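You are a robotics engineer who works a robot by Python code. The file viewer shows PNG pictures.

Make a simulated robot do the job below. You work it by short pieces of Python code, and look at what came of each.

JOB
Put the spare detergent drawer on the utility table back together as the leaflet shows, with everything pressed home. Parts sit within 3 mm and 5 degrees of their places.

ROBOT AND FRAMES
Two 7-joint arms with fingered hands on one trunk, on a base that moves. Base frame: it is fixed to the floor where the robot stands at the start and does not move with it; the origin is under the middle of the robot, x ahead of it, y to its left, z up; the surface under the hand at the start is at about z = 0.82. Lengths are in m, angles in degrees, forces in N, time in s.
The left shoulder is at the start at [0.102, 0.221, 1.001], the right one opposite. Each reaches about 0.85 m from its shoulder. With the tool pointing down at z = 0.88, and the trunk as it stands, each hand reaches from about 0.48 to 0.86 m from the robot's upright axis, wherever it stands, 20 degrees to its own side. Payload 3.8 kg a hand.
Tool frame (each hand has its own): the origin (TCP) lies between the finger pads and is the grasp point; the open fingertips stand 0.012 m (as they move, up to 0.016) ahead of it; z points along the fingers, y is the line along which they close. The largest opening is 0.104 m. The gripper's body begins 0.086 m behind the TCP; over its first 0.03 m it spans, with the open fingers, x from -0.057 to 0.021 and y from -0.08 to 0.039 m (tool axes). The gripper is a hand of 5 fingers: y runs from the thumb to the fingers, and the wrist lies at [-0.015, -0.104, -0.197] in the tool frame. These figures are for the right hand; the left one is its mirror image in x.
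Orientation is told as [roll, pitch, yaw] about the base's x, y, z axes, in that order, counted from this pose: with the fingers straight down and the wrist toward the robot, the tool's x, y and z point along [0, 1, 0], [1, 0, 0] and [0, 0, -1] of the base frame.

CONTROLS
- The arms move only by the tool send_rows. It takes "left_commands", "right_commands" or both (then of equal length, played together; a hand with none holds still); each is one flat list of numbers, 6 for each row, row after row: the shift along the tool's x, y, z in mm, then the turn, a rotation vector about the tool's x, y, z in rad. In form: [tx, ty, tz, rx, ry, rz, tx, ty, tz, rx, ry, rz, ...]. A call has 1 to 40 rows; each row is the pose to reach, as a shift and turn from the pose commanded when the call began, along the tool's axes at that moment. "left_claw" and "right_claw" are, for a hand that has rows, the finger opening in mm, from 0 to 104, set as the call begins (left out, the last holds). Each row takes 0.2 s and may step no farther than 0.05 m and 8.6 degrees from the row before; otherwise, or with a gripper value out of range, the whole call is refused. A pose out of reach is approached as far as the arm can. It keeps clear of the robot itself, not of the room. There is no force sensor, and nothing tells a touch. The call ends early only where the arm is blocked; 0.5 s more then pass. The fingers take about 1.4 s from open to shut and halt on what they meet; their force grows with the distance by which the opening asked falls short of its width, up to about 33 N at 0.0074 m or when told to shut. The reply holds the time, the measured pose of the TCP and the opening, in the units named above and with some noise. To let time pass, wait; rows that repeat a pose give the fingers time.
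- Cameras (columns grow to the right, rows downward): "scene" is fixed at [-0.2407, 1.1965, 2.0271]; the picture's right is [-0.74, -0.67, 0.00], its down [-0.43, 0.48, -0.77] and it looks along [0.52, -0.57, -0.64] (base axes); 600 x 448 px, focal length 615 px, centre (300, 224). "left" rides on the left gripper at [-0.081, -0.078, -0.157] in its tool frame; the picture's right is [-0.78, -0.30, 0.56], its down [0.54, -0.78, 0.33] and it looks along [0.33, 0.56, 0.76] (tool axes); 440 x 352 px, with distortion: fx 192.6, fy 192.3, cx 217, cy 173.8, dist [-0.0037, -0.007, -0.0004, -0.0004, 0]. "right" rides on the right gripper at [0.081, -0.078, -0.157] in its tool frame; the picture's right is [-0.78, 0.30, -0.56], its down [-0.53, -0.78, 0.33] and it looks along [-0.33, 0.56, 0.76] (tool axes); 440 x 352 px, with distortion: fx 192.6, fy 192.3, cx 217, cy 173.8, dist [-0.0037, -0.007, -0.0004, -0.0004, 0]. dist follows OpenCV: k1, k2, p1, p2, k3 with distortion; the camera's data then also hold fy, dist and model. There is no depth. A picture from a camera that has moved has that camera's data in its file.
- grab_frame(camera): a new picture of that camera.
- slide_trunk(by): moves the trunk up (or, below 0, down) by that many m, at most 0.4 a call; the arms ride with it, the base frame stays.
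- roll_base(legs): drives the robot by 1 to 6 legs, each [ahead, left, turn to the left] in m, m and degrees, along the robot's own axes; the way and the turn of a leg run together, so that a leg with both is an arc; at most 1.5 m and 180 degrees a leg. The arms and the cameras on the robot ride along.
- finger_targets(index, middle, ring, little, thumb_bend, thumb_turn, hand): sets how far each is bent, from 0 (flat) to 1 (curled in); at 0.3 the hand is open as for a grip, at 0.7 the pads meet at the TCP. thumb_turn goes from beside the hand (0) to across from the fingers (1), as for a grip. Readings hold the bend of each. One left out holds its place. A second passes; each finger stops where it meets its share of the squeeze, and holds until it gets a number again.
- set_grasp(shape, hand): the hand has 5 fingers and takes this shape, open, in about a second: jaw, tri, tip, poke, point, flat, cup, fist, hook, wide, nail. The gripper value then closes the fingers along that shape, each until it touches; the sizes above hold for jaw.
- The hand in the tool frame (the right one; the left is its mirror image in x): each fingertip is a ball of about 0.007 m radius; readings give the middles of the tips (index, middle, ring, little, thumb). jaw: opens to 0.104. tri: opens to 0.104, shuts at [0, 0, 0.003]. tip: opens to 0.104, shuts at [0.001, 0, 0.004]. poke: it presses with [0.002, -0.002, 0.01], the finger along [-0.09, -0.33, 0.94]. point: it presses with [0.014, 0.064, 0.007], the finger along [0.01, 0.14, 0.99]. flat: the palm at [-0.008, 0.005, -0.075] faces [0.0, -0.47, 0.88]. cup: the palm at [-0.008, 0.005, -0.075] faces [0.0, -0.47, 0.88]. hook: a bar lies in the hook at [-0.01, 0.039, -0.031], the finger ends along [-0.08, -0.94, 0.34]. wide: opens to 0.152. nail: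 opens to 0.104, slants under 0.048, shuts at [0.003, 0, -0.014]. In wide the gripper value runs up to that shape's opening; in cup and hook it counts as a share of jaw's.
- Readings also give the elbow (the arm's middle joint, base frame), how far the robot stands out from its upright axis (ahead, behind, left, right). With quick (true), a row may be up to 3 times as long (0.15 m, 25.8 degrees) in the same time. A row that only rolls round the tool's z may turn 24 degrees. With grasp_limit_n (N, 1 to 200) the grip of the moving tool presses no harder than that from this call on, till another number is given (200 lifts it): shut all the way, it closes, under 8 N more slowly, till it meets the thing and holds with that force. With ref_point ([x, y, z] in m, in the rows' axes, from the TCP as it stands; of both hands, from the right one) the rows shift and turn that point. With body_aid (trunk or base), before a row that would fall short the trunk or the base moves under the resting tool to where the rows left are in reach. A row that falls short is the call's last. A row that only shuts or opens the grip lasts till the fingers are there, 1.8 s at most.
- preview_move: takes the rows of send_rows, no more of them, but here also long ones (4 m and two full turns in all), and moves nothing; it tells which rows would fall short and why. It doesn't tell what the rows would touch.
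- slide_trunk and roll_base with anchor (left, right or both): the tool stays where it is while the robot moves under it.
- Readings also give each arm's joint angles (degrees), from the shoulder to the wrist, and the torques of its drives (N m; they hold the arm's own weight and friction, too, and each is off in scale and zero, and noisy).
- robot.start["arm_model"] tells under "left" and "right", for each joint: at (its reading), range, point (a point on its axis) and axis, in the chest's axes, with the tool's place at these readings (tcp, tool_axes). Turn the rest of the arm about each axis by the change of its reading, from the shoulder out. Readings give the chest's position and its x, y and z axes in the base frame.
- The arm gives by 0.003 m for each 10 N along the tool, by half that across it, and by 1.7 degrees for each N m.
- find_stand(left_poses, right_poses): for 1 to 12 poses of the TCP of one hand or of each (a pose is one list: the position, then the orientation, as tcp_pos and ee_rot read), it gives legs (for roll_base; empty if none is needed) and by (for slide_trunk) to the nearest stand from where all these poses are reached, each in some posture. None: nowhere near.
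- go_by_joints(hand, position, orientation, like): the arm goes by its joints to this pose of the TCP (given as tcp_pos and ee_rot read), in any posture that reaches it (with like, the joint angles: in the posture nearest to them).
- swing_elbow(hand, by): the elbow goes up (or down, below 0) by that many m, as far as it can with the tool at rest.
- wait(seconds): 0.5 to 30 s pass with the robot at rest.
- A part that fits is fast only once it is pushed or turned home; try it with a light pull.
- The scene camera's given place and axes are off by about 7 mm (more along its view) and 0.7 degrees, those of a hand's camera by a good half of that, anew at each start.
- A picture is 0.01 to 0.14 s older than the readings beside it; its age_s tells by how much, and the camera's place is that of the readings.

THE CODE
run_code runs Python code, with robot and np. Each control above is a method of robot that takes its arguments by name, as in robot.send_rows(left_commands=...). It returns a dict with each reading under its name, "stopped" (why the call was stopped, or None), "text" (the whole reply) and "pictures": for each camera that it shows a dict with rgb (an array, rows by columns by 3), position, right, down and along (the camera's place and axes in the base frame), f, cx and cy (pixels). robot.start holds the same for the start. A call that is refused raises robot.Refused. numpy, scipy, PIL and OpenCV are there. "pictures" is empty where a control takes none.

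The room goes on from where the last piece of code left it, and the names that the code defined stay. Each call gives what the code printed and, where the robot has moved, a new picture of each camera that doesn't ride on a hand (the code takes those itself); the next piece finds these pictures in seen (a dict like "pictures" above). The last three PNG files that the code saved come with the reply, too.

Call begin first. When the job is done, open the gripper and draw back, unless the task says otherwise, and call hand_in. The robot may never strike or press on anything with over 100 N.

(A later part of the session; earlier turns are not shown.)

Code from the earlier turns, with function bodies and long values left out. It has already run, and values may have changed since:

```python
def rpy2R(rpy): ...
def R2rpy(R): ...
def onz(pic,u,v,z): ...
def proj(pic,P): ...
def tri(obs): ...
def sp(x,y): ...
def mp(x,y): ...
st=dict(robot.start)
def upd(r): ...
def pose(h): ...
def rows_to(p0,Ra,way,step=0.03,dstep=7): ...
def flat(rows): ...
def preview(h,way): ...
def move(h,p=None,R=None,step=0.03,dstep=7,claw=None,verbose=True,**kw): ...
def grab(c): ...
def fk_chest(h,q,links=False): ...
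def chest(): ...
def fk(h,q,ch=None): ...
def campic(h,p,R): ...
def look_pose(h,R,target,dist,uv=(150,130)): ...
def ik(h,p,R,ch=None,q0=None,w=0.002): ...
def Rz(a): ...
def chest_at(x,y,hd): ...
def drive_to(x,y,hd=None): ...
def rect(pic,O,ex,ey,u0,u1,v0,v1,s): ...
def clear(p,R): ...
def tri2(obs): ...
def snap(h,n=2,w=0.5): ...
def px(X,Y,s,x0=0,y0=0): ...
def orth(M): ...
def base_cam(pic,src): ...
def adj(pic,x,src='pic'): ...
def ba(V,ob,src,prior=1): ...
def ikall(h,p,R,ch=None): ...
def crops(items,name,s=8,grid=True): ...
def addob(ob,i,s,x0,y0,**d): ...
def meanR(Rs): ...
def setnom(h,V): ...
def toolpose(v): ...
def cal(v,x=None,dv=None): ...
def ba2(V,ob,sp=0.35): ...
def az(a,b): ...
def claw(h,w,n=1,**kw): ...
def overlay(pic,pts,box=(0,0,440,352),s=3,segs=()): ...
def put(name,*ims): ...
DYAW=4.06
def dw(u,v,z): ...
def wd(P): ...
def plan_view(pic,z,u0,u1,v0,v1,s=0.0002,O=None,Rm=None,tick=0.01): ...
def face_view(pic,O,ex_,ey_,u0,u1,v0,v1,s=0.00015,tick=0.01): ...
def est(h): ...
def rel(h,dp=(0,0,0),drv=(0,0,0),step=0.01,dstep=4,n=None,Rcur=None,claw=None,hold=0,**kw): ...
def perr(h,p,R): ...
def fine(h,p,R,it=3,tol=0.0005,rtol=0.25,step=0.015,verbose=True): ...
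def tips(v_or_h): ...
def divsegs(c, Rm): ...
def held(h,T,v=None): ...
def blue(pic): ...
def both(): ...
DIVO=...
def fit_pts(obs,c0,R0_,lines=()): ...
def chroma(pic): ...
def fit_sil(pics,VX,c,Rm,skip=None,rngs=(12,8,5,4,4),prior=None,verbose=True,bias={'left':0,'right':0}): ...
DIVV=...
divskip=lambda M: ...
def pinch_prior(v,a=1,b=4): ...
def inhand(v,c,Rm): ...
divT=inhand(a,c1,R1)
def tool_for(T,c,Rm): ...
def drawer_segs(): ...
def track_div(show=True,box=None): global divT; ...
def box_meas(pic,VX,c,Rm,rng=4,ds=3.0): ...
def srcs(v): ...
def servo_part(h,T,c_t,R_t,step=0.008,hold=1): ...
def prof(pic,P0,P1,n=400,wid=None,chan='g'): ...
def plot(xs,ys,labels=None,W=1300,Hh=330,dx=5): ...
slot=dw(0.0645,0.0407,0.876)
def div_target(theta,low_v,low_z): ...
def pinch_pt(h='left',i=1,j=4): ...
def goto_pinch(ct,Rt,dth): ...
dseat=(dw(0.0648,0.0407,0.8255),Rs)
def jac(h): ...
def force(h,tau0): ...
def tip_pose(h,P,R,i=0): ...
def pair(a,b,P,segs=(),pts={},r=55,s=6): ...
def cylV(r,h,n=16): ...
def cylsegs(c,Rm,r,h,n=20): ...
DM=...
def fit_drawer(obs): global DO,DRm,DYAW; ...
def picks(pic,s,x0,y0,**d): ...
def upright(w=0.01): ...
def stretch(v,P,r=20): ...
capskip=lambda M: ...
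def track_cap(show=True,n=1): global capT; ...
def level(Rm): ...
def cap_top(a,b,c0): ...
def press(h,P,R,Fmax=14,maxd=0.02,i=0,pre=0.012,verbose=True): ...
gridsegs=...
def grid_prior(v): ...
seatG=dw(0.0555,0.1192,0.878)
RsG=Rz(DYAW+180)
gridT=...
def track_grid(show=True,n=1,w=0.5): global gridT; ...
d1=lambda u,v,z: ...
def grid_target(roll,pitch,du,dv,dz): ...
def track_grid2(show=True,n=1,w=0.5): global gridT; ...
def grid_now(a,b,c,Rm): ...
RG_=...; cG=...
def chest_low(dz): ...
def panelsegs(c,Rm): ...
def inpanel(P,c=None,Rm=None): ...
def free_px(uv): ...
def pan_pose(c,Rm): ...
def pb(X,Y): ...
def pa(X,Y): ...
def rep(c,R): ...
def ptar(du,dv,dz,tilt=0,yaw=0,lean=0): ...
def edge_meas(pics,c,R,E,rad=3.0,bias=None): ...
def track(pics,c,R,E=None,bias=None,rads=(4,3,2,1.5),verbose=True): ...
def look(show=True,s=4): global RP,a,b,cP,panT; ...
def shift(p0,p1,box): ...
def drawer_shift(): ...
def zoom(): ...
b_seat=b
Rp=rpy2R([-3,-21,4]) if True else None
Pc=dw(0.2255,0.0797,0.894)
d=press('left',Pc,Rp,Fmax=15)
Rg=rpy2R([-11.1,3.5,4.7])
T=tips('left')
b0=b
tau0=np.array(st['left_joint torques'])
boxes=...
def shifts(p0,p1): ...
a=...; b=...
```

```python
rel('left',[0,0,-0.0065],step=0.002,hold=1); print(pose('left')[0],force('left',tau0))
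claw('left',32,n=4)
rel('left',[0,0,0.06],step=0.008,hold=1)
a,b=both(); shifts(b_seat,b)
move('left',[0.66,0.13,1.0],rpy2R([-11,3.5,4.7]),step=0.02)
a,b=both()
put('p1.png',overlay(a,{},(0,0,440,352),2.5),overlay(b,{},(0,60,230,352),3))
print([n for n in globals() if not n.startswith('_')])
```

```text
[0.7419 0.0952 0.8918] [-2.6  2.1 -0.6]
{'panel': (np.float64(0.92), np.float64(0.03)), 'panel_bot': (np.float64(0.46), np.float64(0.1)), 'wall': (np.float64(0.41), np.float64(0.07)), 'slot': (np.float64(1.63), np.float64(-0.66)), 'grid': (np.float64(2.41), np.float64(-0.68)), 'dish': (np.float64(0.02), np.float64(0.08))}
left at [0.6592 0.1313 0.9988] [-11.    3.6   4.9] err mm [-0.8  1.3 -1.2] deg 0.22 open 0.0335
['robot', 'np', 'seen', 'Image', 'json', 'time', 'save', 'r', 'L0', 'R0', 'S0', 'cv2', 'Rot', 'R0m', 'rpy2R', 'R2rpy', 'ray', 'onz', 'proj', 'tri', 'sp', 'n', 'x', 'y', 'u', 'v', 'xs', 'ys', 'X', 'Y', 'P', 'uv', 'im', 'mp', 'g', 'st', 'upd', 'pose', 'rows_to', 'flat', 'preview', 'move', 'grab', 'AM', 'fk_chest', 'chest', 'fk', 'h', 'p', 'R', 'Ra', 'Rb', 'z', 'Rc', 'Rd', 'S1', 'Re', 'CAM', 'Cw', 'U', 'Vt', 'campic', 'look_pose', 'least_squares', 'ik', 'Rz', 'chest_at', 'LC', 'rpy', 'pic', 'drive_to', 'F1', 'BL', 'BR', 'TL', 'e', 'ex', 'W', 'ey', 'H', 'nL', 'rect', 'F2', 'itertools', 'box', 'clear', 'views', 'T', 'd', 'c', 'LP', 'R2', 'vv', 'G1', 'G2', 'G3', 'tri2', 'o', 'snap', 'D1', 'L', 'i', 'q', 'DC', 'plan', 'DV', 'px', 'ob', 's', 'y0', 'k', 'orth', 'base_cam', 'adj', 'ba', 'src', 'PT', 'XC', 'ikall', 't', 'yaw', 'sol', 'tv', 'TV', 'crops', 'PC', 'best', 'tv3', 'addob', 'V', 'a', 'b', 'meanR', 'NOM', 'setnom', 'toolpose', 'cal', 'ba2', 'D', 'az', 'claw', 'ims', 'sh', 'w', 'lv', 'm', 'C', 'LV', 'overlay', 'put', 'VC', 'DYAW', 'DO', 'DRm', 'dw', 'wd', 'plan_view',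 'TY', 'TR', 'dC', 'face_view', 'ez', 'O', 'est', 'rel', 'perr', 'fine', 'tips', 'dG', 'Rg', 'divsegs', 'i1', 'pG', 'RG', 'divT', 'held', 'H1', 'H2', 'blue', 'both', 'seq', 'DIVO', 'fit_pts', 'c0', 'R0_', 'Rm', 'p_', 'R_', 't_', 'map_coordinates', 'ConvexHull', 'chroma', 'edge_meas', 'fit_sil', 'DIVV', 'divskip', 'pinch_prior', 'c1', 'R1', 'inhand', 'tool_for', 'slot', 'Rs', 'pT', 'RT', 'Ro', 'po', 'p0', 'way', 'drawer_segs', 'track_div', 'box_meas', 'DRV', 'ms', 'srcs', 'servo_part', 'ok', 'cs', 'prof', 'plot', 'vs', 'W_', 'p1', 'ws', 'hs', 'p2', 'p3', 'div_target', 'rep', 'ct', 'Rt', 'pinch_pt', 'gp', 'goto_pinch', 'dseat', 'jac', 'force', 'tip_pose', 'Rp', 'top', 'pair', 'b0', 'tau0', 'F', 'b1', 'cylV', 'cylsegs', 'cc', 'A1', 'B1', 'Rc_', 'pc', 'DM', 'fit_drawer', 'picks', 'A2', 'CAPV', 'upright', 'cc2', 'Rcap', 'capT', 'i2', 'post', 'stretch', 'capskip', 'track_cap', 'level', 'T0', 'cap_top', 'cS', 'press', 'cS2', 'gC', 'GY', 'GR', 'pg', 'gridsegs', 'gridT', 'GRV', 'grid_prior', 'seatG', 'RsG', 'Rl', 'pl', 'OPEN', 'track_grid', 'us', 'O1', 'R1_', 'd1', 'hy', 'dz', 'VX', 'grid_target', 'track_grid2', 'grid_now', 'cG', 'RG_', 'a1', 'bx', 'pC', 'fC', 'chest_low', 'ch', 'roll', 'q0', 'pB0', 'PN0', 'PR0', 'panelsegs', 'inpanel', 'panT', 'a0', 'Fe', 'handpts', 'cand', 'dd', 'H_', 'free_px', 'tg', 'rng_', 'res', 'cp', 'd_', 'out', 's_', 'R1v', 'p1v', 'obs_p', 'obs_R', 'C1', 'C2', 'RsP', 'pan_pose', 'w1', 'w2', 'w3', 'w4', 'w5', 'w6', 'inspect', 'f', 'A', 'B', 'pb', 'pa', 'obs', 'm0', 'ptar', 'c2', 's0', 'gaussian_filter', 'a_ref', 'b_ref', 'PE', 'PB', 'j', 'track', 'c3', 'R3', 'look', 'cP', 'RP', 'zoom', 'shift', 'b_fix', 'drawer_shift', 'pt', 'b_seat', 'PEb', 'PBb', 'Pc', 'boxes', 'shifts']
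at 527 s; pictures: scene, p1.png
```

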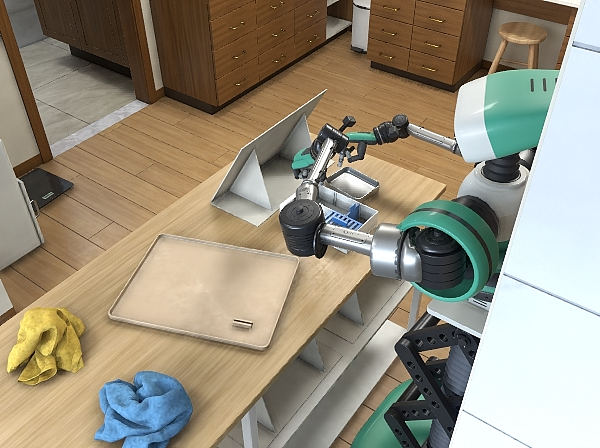

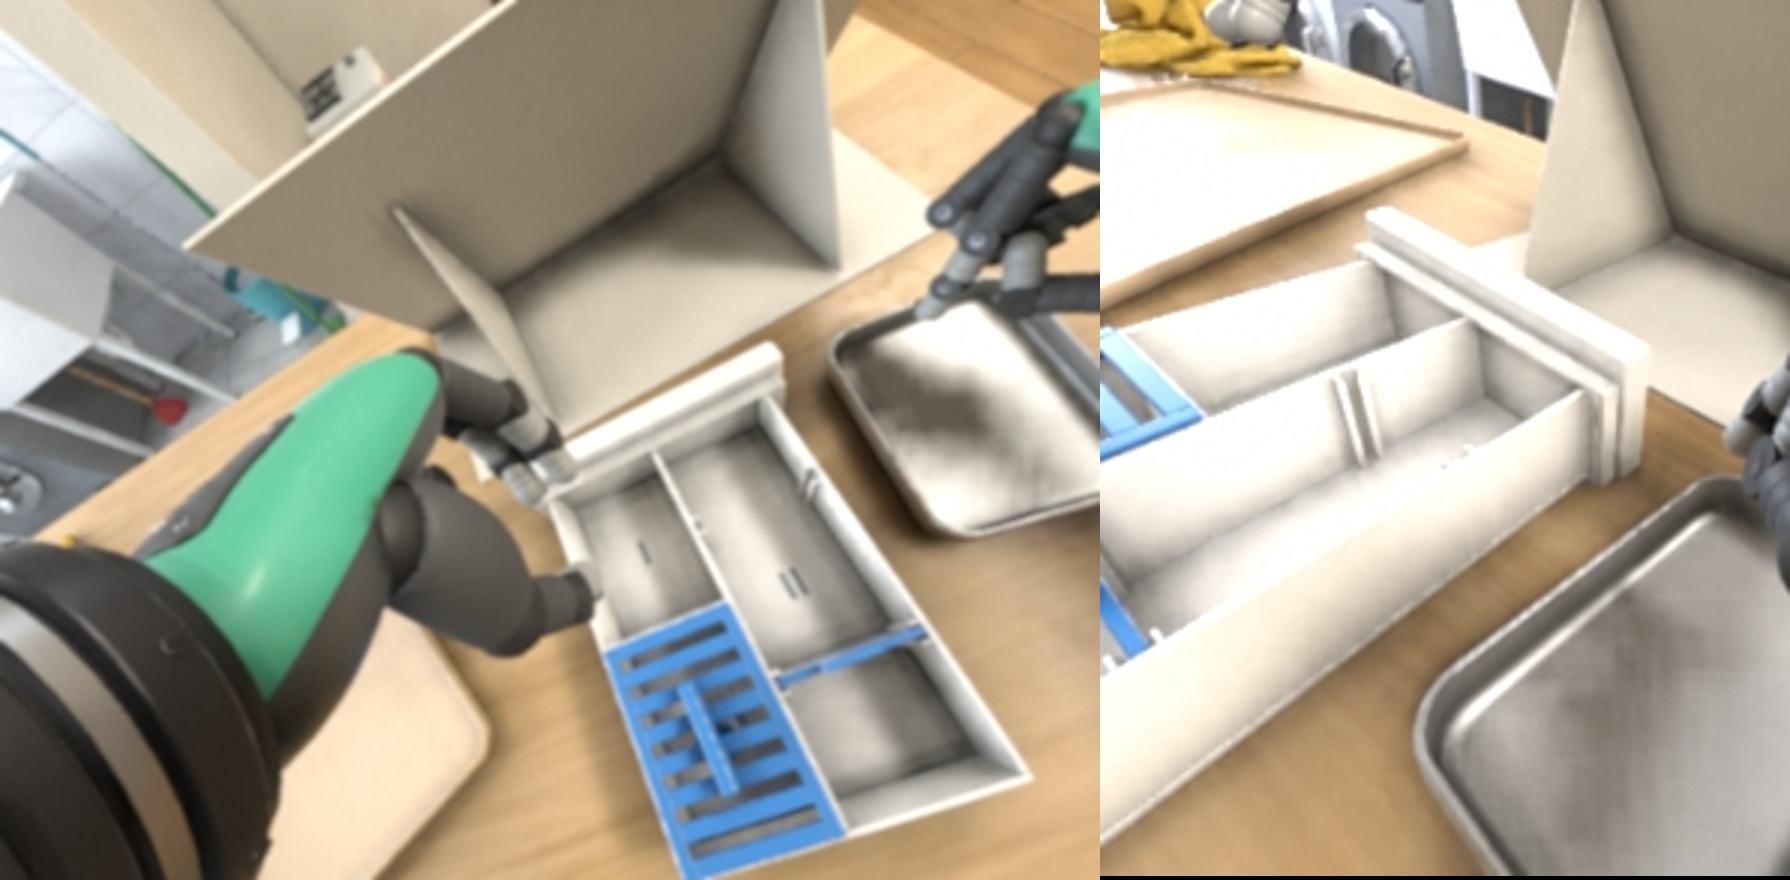

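```python
print('DM',DM); print('seatG',seatG,wd(seatG) if np.shape(seatG)==(3,) else '', 'cG',wd(cG), 'RsG',RsG); print('gridT',gridT); print('divT',divT); print('dseat',dseat); print('DIVO',DIVO); print('slot',slot)
print('grid grasp',tool_for(gridT,cG,RG_)[0],R2rpy(tool_for(gridT,cG,RG_)[1]))
print(pose('right')[0],st['right_ee_rot'],st['right_joint angles'],st['left_joint angles'])
```

```text
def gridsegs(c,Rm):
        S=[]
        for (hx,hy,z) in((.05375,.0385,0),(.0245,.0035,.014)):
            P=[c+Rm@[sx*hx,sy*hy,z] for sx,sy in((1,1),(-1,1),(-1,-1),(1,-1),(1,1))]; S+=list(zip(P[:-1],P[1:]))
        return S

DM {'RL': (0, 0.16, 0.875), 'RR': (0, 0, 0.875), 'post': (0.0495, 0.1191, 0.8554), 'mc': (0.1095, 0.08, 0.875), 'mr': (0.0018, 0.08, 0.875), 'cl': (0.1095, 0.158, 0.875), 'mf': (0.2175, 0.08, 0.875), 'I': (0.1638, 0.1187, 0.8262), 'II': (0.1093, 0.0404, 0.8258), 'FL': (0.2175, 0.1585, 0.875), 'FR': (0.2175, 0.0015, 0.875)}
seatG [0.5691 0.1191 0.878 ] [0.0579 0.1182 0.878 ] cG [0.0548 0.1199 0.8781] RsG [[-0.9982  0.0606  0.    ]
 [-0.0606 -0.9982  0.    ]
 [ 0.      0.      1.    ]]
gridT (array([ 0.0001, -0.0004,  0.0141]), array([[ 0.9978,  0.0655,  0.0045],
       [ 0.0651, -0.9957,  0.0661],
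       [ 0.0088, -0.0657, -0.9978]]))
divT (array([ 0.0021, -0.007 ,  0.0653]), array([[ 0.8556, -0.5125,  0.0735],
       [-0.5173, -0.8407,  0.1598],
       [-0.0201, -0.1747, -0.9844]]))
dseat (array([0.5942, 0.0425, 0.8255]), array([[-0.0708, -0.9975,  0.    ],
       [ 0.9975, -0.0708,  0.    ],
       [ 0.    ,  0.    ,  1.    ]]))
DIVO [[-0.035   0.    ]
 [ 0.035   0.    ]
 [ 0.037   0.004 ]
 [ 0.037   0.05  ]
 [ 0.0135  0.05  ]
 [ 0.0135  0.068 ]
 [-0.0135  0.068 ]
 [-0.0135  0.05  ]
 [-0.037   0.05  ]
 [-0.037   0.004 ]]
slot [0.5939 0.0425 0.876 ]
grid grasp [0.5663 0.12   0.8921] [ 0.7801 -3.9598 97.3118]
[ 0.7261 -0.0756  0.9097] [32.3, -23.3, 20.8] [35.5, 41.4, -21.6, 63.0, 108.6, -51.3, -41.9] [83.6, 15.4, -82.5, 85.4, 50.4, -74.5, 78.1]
at 527 s; pictures: none, as the robot has not moved
```

```python
import linecache,re
found=[]
for fn,ent in linecache.cache.items():
    if len(ent)>2:
        txt=''.join(ent[2])
        for m_ in re.finditer(r'^def edge_meas\(pic,',txt,re.M):
            rest=txt[m_.start():]; e_=re.search(r'\n(?=\S)',rest); found.append((fn,rest[:e_.start()]))
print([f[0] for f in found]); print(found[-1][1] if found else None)
```

```text
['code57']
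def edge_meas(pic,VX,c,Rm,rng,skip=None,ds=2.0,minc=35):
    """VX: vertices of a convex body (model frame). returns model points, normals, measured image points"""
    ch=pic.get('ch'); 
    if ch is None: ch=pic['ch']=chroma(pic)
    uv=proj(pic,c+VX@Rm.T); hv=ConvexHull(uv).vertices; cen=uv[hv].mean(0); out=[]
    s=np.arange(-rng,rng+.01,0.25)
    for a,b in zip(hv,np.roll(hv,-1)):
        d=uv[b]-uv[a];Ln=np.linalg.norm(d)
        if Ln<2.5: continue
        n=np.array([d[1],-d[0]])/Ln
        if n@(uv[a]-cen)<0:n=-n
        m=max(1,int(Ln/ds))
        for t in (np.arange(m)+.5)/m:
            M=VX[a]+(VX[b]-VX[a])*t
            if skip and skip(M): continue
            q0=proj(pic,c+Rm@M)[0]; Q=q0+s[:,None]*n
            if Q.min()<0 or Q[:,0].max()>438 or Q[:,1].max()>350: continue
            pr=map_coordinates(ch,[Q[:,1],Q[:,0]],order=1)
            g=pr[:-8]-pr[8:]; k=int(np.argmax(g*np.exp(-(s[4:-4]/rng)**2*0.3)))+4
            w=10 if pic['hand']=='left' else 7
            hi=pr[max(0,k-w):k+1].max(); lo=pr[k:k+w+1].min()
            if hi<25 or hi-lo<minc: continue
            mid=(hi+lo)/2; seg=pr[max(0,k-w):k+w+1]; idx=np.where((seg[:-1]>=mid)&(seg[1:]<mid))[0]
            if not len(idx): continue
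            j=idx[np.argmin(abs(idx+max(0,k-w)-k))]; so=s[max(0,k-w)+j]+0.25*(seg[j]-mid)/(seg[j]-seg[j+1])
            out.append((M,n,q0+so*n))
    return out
at 527 s; pictures: none, as the robot has not moved
```

```python
edge_meas_lum=edge_meas; exec(found[-1][1])
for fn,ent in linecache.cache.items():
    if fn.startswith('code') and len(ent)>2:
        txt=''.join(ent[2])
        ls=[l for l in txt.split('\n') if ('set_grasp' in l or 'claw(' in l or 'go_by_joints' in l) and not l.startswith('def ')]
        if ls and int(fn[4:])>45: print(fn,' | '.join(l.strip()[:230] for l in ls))
for yaw in(-86,94,4):
    print(yaw,preview('left',[(np.array([0.57,0.12,0.97]),rpy2R([0,0,yaw])),(np.array([0.566,0.12,0.892]),rpy2R([0,0,yaw]))]))
```

```text
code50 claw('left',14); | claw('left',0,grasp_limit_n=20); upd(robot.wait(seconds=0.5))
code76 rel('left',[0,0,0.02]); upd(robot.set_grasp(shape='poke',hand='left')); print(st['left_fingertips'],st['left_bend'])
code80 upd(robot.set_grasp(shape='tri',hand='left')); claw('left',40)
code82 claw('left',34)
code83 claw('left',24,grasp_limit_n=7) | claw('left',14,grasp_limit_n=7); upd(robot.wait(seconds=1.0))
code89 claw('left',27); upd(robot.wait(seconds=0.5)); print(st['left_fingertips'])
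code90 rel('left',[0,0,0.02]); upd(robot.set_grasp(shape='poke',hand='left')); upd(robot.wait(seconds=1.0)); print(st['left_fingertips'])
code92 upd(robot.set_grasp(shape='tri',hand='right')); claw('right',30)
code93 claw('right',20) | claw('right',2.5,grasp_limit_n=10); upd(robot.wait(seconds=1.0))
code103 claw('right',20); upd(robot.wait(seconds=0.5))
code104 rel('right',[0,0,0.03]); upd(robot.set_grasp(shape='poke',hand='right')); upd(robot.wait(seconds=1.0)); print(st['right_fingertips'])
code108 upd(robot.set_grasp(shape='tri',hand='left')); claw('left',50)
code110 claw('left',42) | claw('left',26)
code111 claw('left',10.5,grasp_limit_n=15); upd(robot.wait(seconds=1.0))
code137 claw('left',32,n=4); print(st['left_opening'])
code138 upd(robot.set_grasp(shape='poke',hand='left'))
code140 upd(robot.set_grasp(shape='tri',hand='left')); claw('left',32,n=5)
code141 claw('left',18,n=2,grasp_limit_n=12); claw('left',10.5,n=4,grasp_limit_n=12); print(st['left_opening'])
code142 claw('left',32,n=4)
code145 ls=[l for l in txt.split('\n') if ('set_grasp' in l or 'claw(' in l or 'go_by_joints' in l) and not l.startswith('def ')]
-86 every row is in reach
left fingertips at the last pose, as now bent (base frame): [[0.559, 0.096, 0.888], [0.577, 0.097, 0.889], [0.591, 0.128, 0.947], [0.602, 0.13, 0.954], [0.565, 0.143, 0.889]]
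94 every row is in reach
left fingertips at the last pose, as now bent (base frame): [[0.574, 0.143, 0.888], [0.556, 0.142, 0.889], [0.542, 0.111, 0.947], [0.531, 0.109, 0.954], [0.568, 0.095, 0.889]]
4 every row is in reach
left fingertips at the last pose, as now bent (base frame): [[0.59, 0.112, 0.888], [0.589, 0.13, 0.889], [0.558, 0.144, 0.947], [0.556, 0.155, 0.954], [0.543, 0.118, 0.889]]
at 527 s; pictures: scene
```

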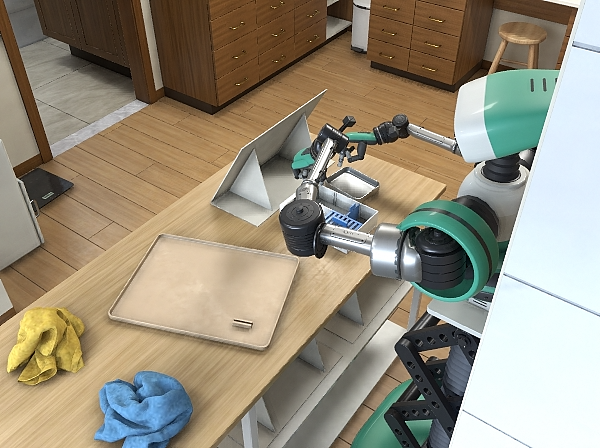

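```python
pr,Rr=pose('right')
move('right',pr+[-0.115,-0.035,0.0],Rr,step=0.02)
a,b=both()
put('p1.png',overlay(a,{k:dw(*v) for k,v in DM.items()},(200,130,440,352),4),overlay(b,{k:dw(*v) for k,v in DM.items()},(0,80,240,300),4))
```

```text
right at [ 0.6102 -0.1106  0.9101] [ 32.3 -23.3  20.7] err mm [-0.9  0.   0.4] deg 0.1 open 0.0
at 529 s; pictures: scene, p1.png
```

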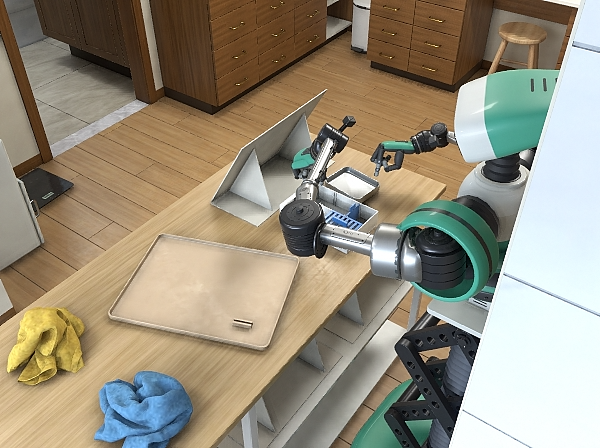

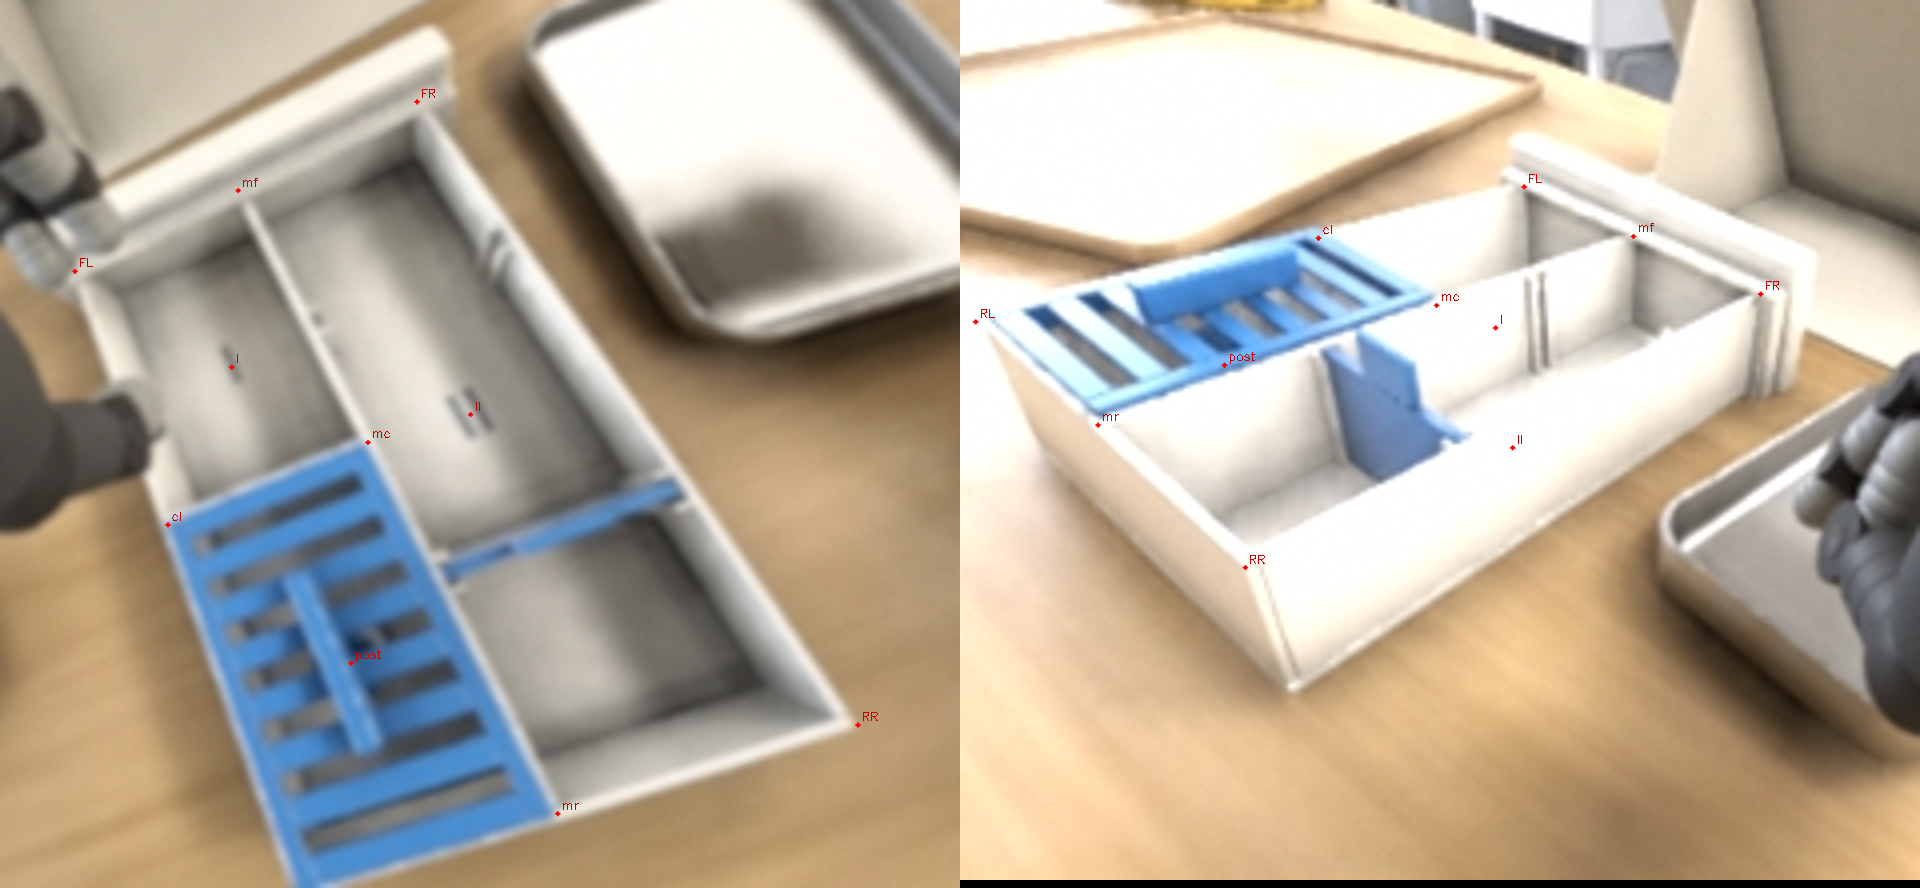

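```python
fit_drawer(picks(a,4,200,130,RR=(852,722),I=(232,364),II=(469,412),mc=(367,438),mr=(555,811))+picks(b,4,0,80,RL=(22,320),RR=(297,561),mr=(146,420),mc=(484,301)))
cG,RG_=grid_now(a,b,dw(0.0548,0.1199,0.878),Rz(DYAW+180))
cD,RD=fit_sil([a,b],DIVV,dw(0.0645,0.0407,0.8255),Rz(DYAW+90),lambda M:M[2]<0.045,rngs=(4,3,3)); print('divider',wd(cD)*1000,'tab top',wd(cD+RD@[0,0,0.068])*1000)
put('p2.png',overlay(a,{},(200,130,440,352),4,divsegs(dw(0.0645,0.0407,0.8255),Rz(DYAW+90))+gridsegs(cG,RG_)),overlay(b,{},(0,110,160,230),6,divsegs(dw(0.0645,0.0407,0.8255),Rz(DYAW+90))+gridsegs(cG,RG_)))
Rdv=rpy2R([0,-5,DYAW]); pD=dw(0.0645,0.0385,0.8885)
claw('left',24)
print(preview('left',[(pD+[0,0,0.06],Rdv),(pD,Rdv)]))
```

```text
drawer [ 0.5209 -0.0028  3.8293] res [ 0.4 -1.  -0.5 -0.2 -0.2 -0.5 -0.3 -0.2 -0.2 -1.2  0.  -0.  -1.2  0.7 -0.3  0.6 -1.   0.7]
fit [0.5669 0.1212 0.876 ] [   4.4   -0.3 -176.1] n [148, 108] med 0.14 inl 0.9
grid top centre in drawer [ 54.1746 120.6105 875.9773] [ 4.4 -0.3  0.1]
fit [0.5818 0.0419 0.8272] [-1.4  0.4 93.2] n [32, 15] med 0.23 inl 0.87
divider [ 63.7927  40.5087 827.2477] tab top [ 62.1902  40.9593 895.2273]
every row is in reach
left fingertips at the last pose, as now bent (base frame): [[0.601, 0.032, 0.886], [0.6, 0.049, 0.886], [0.57, 0.063, 0.943], [0.567, 0.074, 0.95], [0.568, 0.037, 0.884]]
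at 530 s; pictures: scene, p2.png
```

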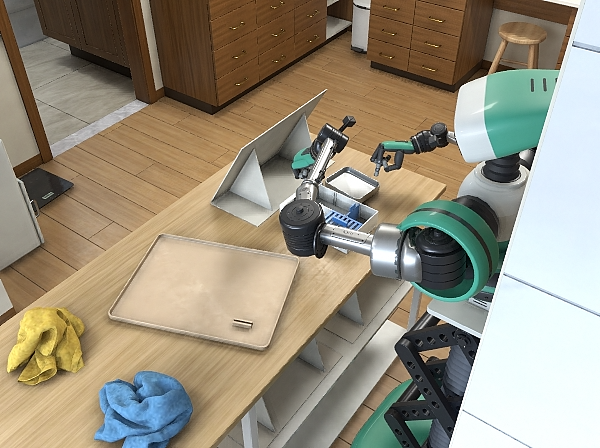

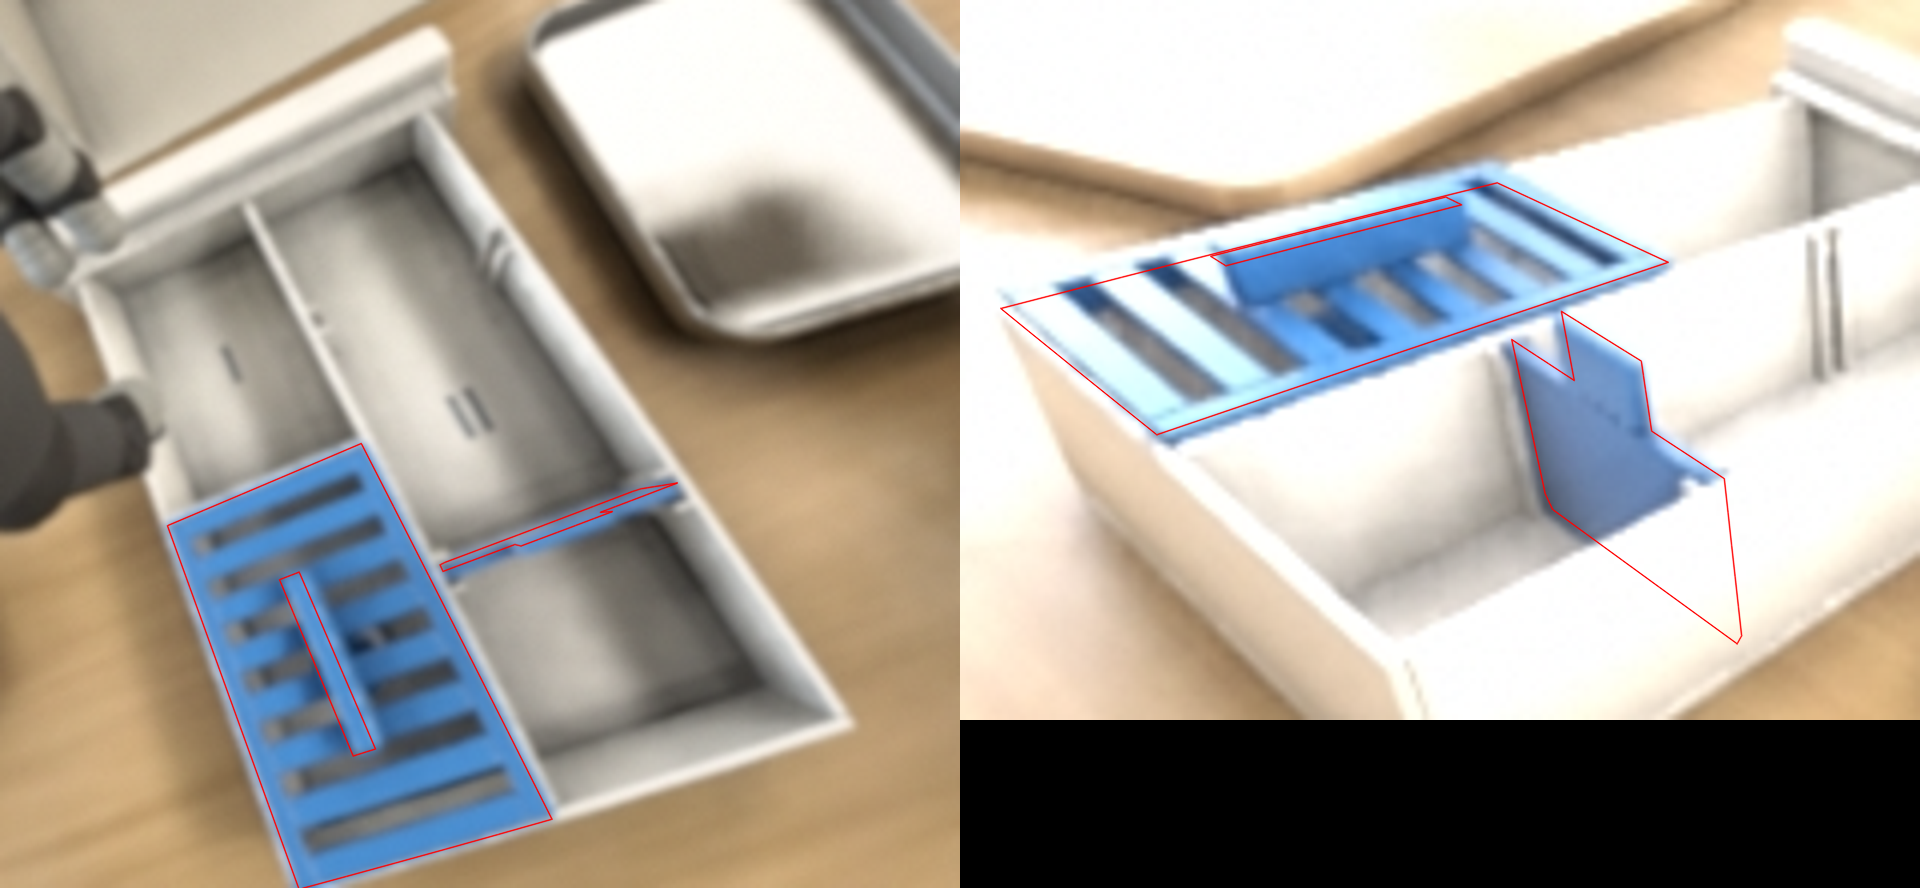

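```python
pD=dw(0.0625,0.0385,0.889)
move('left',pD+[0,0,0.06],Rdv,step=0.02); fine('left',pD+[0,0,0.025],Rdv,it=2,tol=0.001)
T=tips('left'); print({k:(wd(T[k])*1000).round(1) for k in T})
fine('left',pD,Rdv,it=2,tol=0.001,step=0.008)
claw('left',10,n=3,grasp_limit_n=8)
a,b=both(); put('p1.png',overlay(a,{},(150,130,350,300),4),overlay(b,{},(0,110,160,260),5))
T=tips('left'); print({k:(wd(T[k])*1000).round(1) for k in T})
```

```text
left at [0.5801 0.0382 0.949 ] [ 0.1 -5.1  3.9] err mm [-0.5729 -1.5856 -0.    ] deg 0.16 open 0.0242
left fine: target [0.5807 0.0398 0.914 ] left mm [-0.8663  0.7082  0.0496] deg [-0.0847 -0.0728 -0.2627] open 0.0242
{'i': array([ 82.9,  30.5, 911.2]), 'm': array([ 82.2,  47. , 911.9]), 'r': array([ 52.4,  62.9, 968.6]), 'l': array([ 50.2,  72.8, 975.7]), 'th': array([ 42.9,  37.5, 909.9])}
left fine: target [0.5807 0.0398 0.889 ] left mm [ 0.6046 -0.7135  1.2677] deg [-0.1544 -0.1939 -0.2619] open 0.0242
{'i': array([ 74.1,  29.5, 884.1]), 'm': array([ 74.3,  49. , 884.4]), 'r': array([ 51.2,  64.1, 942.9]), 'l': array([ 49.1,  73.9, 950.1]), 'th': array([ 50.9,  39. , 883.8])}
at 537 s; pictures: scene, p1.png
```

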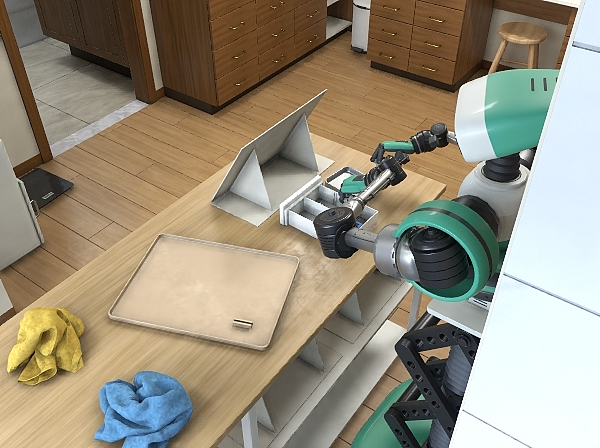

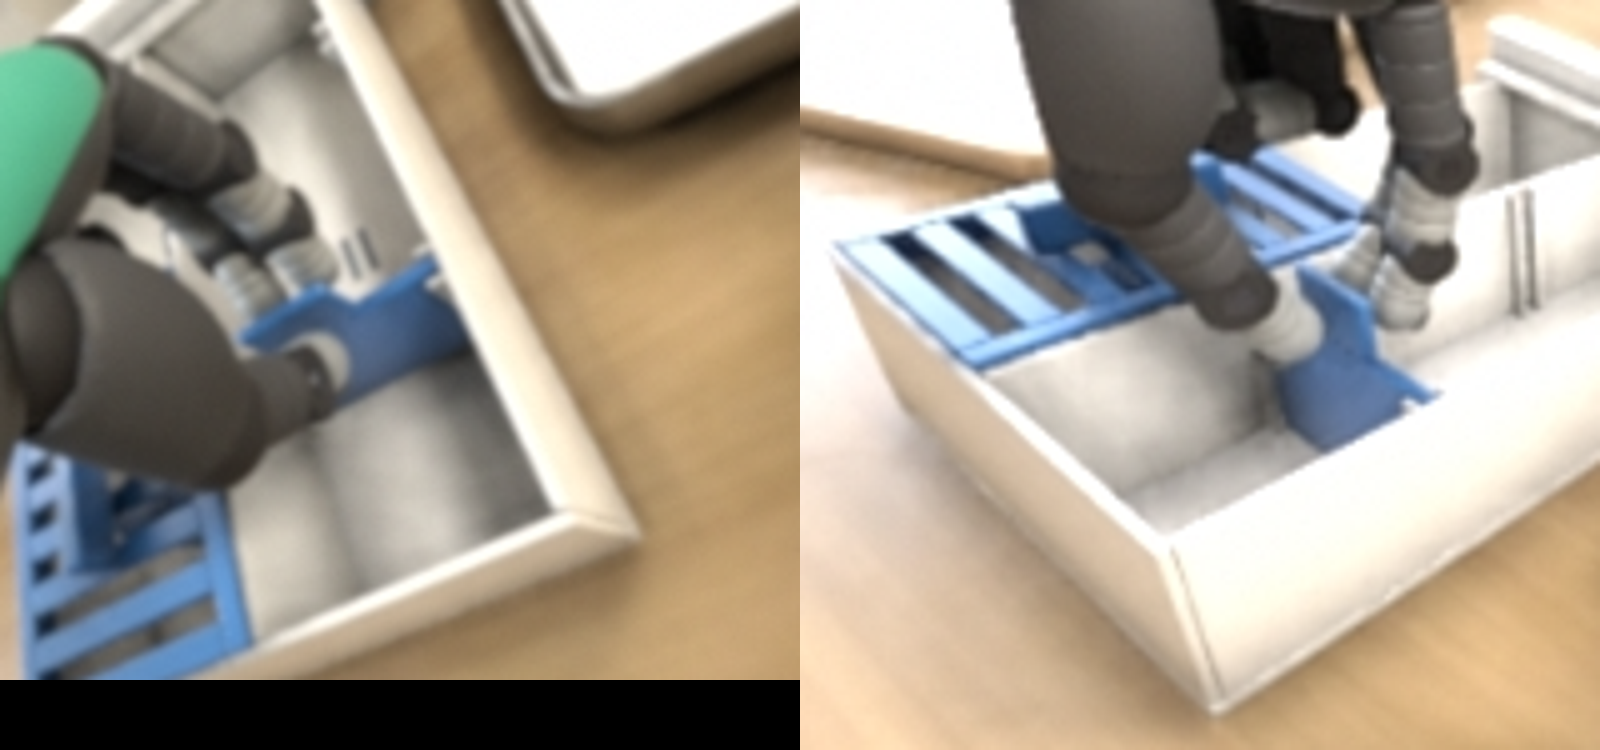

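```python
b_pre=b
claw('left',0.5,n=4,grasp_limit_n=7); print(st['left_opening'])
a,b=both(); b0=b; a0=a; tau0=np.array(st['left_joint torques'])
boxes=dict(shoulder=(112,180,132,198),RRtop=(64,208,84,226),RRbot=(72,238,95,258),RL=(3,152,22,170),grid=(20,168,50,188),slot=(136,142,152,178))
def shifts(p0,p1): print({k:[float(x) for x in shift(p0,p1,v)] for k,v in boxes.items()})
shifts(b_pre,b)
for i in range(2):
    rel('left',[0,0,0.0028],n=2,hold=1); a,b=both(); print(pose('left')[0],force('left',tau0)); shifts(b0,b)
put('p1.png',overlay(b0,{},(0,120,160,270),5),overlay(b,{},(0,120,160,270),5))
put('p2.png',overlay(a0,{},(190,160,330,290),6),overlay(a,{},(190,160,330,290),6))
```

```text
0.003
{'shoulder': [-0.77, 0.17], 'RRtop': [-1.55, 0.54], 'RRbot': [-0.58, 0.06], 'RL': [-0.93, 0.09], 'grid': [-0.98, 0.11], 'slot': [-0.26, 0.05]}
[0.5804 0.0404 0.8919] [0.5 0.9 0.3]
{'shoulder': [0.71, -0.58], 'RRtop': [0.04, -0.03], 'RRbot': [0.04, 0.01], 'RL': [0.12, 0.06], 'grid': [0.04, -0.01], 'slot': [0.12, -0.01]}
[0.5801 0.041  0.8951] [-0.3  0.7  1. ]
{'shoulder': [0.02, -0.0], 'RRtop': [-0.12, 0.11], 'RRbot': [-0.03, 0.04], 'RL': [-0.14, 0.09], 'grid': [-0.21, 0.07], 'slot': [0.01, 0.01]}
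at 540 s; pictures: scene, p1.png, p2.png
```

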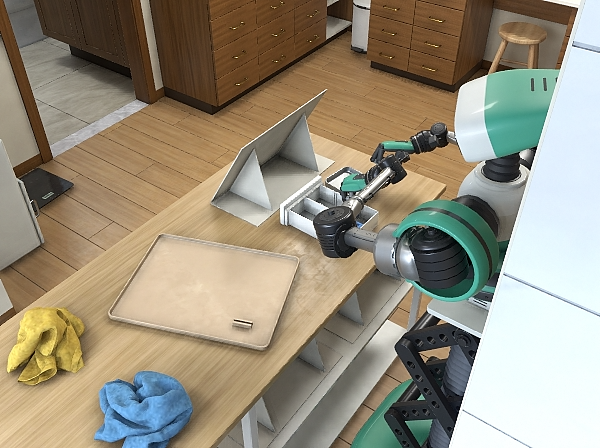

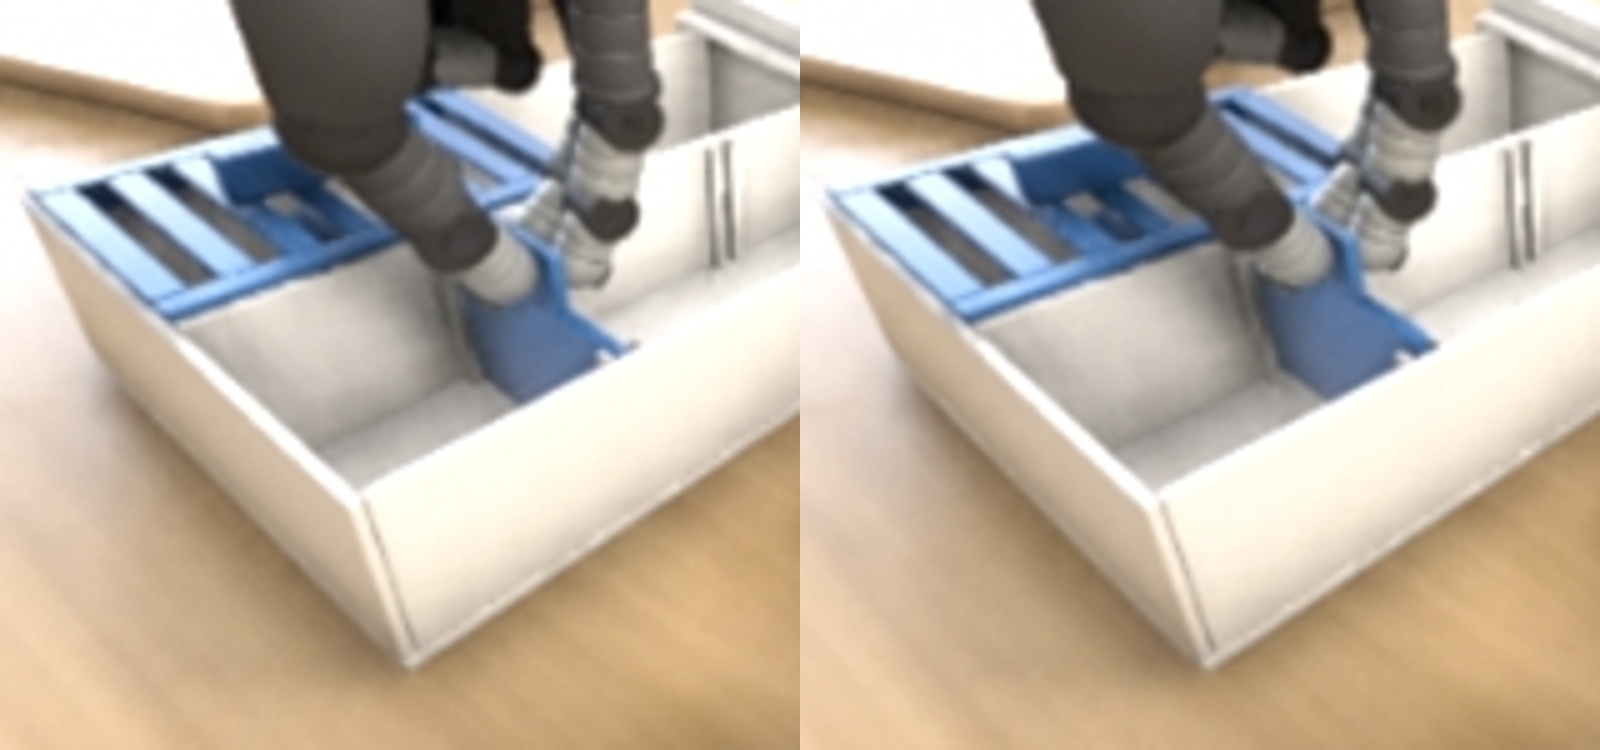

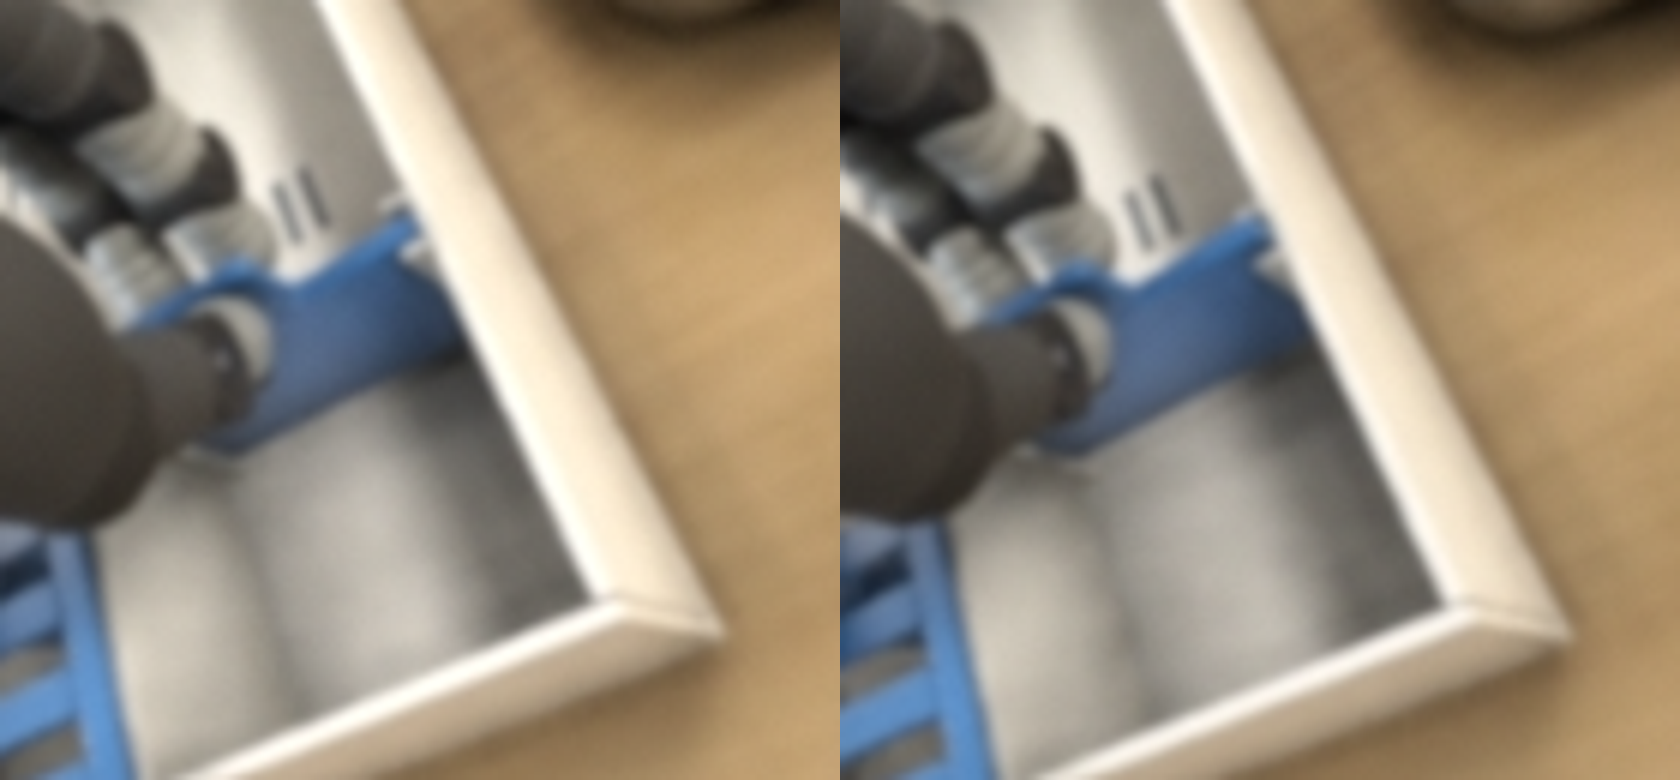

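```python
rel('left',[0,0,-0.003],n=2,hold=1); tau0=np.array(st['left_joint torques'])
for i in range(4):
    rel('left',[0,0,-0.0015],n=1,hold=1); F=force('left',tau0); print(i,pose('left')[0],F,st['left_opening'])
    if abs(F[2])>5: break
a,b=both(); shifts(b0,b)
put('p1.png',overlay(b0,{},(70,140,150,220),10),overlay(b,{},(70,140,150,220),10))
for n in ['F1','F2','G1','G2','G3','LP','D1','LV','views']:
    v=globals()[n]; print(n,type(v),(list(v.keys())[:12] if isinstance(v,dict) else np.shape(v) if not isinstance(v,(list,tuple)) else len(v)))
import glob,os
print(sorted(glob.glob('*.png'),key=os.path.getmtime))
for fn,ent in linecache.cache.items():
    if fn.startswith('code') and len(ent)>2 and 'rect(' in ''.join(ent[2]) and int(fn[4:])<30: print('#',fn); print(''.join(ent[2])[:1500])
```

```text
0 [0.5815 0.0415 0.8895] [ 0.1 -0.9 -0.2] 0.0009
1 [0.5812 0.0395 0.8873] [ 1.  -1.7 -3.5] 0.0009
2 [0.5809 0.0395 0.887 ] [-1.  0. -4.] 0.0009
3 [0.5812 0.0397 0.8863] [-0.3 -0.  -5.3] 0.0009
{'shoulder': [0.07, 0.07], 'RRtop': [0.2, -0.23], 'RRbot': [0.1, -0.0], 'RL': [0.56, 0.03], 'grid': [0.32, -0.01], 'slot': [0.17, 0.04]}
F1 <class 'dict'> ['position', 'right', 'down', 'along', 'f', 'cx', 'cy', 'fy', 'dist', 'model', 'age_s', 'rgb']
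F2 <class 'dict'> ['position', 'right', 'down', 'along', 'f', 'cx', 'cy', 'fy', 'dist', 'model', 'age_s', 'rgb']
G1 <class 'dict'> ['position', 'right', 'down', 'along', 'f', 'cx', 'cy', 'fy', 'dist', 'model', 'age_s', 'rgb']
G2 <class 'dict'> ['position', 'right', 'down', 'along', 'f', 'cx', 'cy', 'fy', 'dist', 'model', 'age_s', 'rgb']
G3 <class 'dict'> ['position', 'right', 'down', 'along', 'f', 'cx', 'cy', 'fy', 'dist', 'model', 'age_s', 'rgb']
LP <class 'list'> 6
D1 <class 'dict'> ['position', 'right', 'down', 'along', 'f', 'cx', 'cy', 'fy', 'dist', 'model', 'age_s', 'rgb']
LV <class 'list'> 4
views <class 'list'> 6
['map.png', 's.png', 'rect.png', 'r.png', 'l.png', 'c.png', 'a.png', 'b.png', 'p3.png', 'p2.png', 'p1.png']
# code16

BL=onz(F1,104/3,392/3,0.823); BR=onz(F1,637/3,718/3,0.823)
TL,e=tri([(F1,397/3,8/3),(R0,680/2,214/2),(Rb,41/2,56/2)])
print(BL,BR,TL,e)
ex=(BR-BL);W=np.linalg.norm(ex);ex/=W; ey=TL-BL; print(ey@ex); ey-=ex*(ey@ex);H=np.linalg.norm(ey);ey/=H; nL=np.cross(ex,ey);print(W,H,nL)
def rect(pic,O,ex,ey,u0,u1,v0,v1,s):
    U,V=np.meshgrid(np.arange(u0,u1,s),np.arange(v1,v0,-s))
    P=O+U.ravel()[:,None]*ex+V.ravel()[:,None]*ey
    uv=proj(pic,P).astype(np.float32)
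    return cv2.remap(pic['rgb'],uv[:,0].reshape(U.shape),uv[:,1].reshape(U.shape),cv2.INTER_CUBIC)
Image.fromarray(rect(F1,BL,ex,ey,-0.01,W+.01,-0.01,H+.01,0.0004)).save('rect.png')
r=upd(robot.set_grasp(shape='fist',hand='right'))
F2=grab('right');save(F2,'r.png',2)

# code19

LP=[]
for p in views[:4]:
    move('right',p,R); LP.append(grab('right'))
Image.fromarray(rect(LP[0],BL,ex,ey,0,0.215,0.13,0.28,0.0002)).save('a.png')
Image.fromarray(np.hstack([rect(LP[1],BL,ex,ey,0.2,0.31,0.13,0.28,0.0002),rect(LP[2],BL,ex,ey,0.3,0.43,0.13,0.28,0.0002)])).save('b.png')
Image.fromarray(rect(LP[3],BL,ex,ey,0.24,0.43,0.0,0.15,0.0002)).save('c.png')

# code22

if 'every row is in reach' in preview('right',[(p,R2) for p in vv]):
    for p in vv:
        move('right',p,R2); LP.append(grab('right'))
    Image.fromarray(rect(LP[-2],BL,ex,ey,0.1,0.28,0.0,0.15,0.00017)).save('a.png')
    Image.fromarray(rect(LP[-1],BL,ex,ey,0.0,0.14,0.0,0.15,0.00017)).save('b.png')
at 543 s; pictures: scene, p1.png
```

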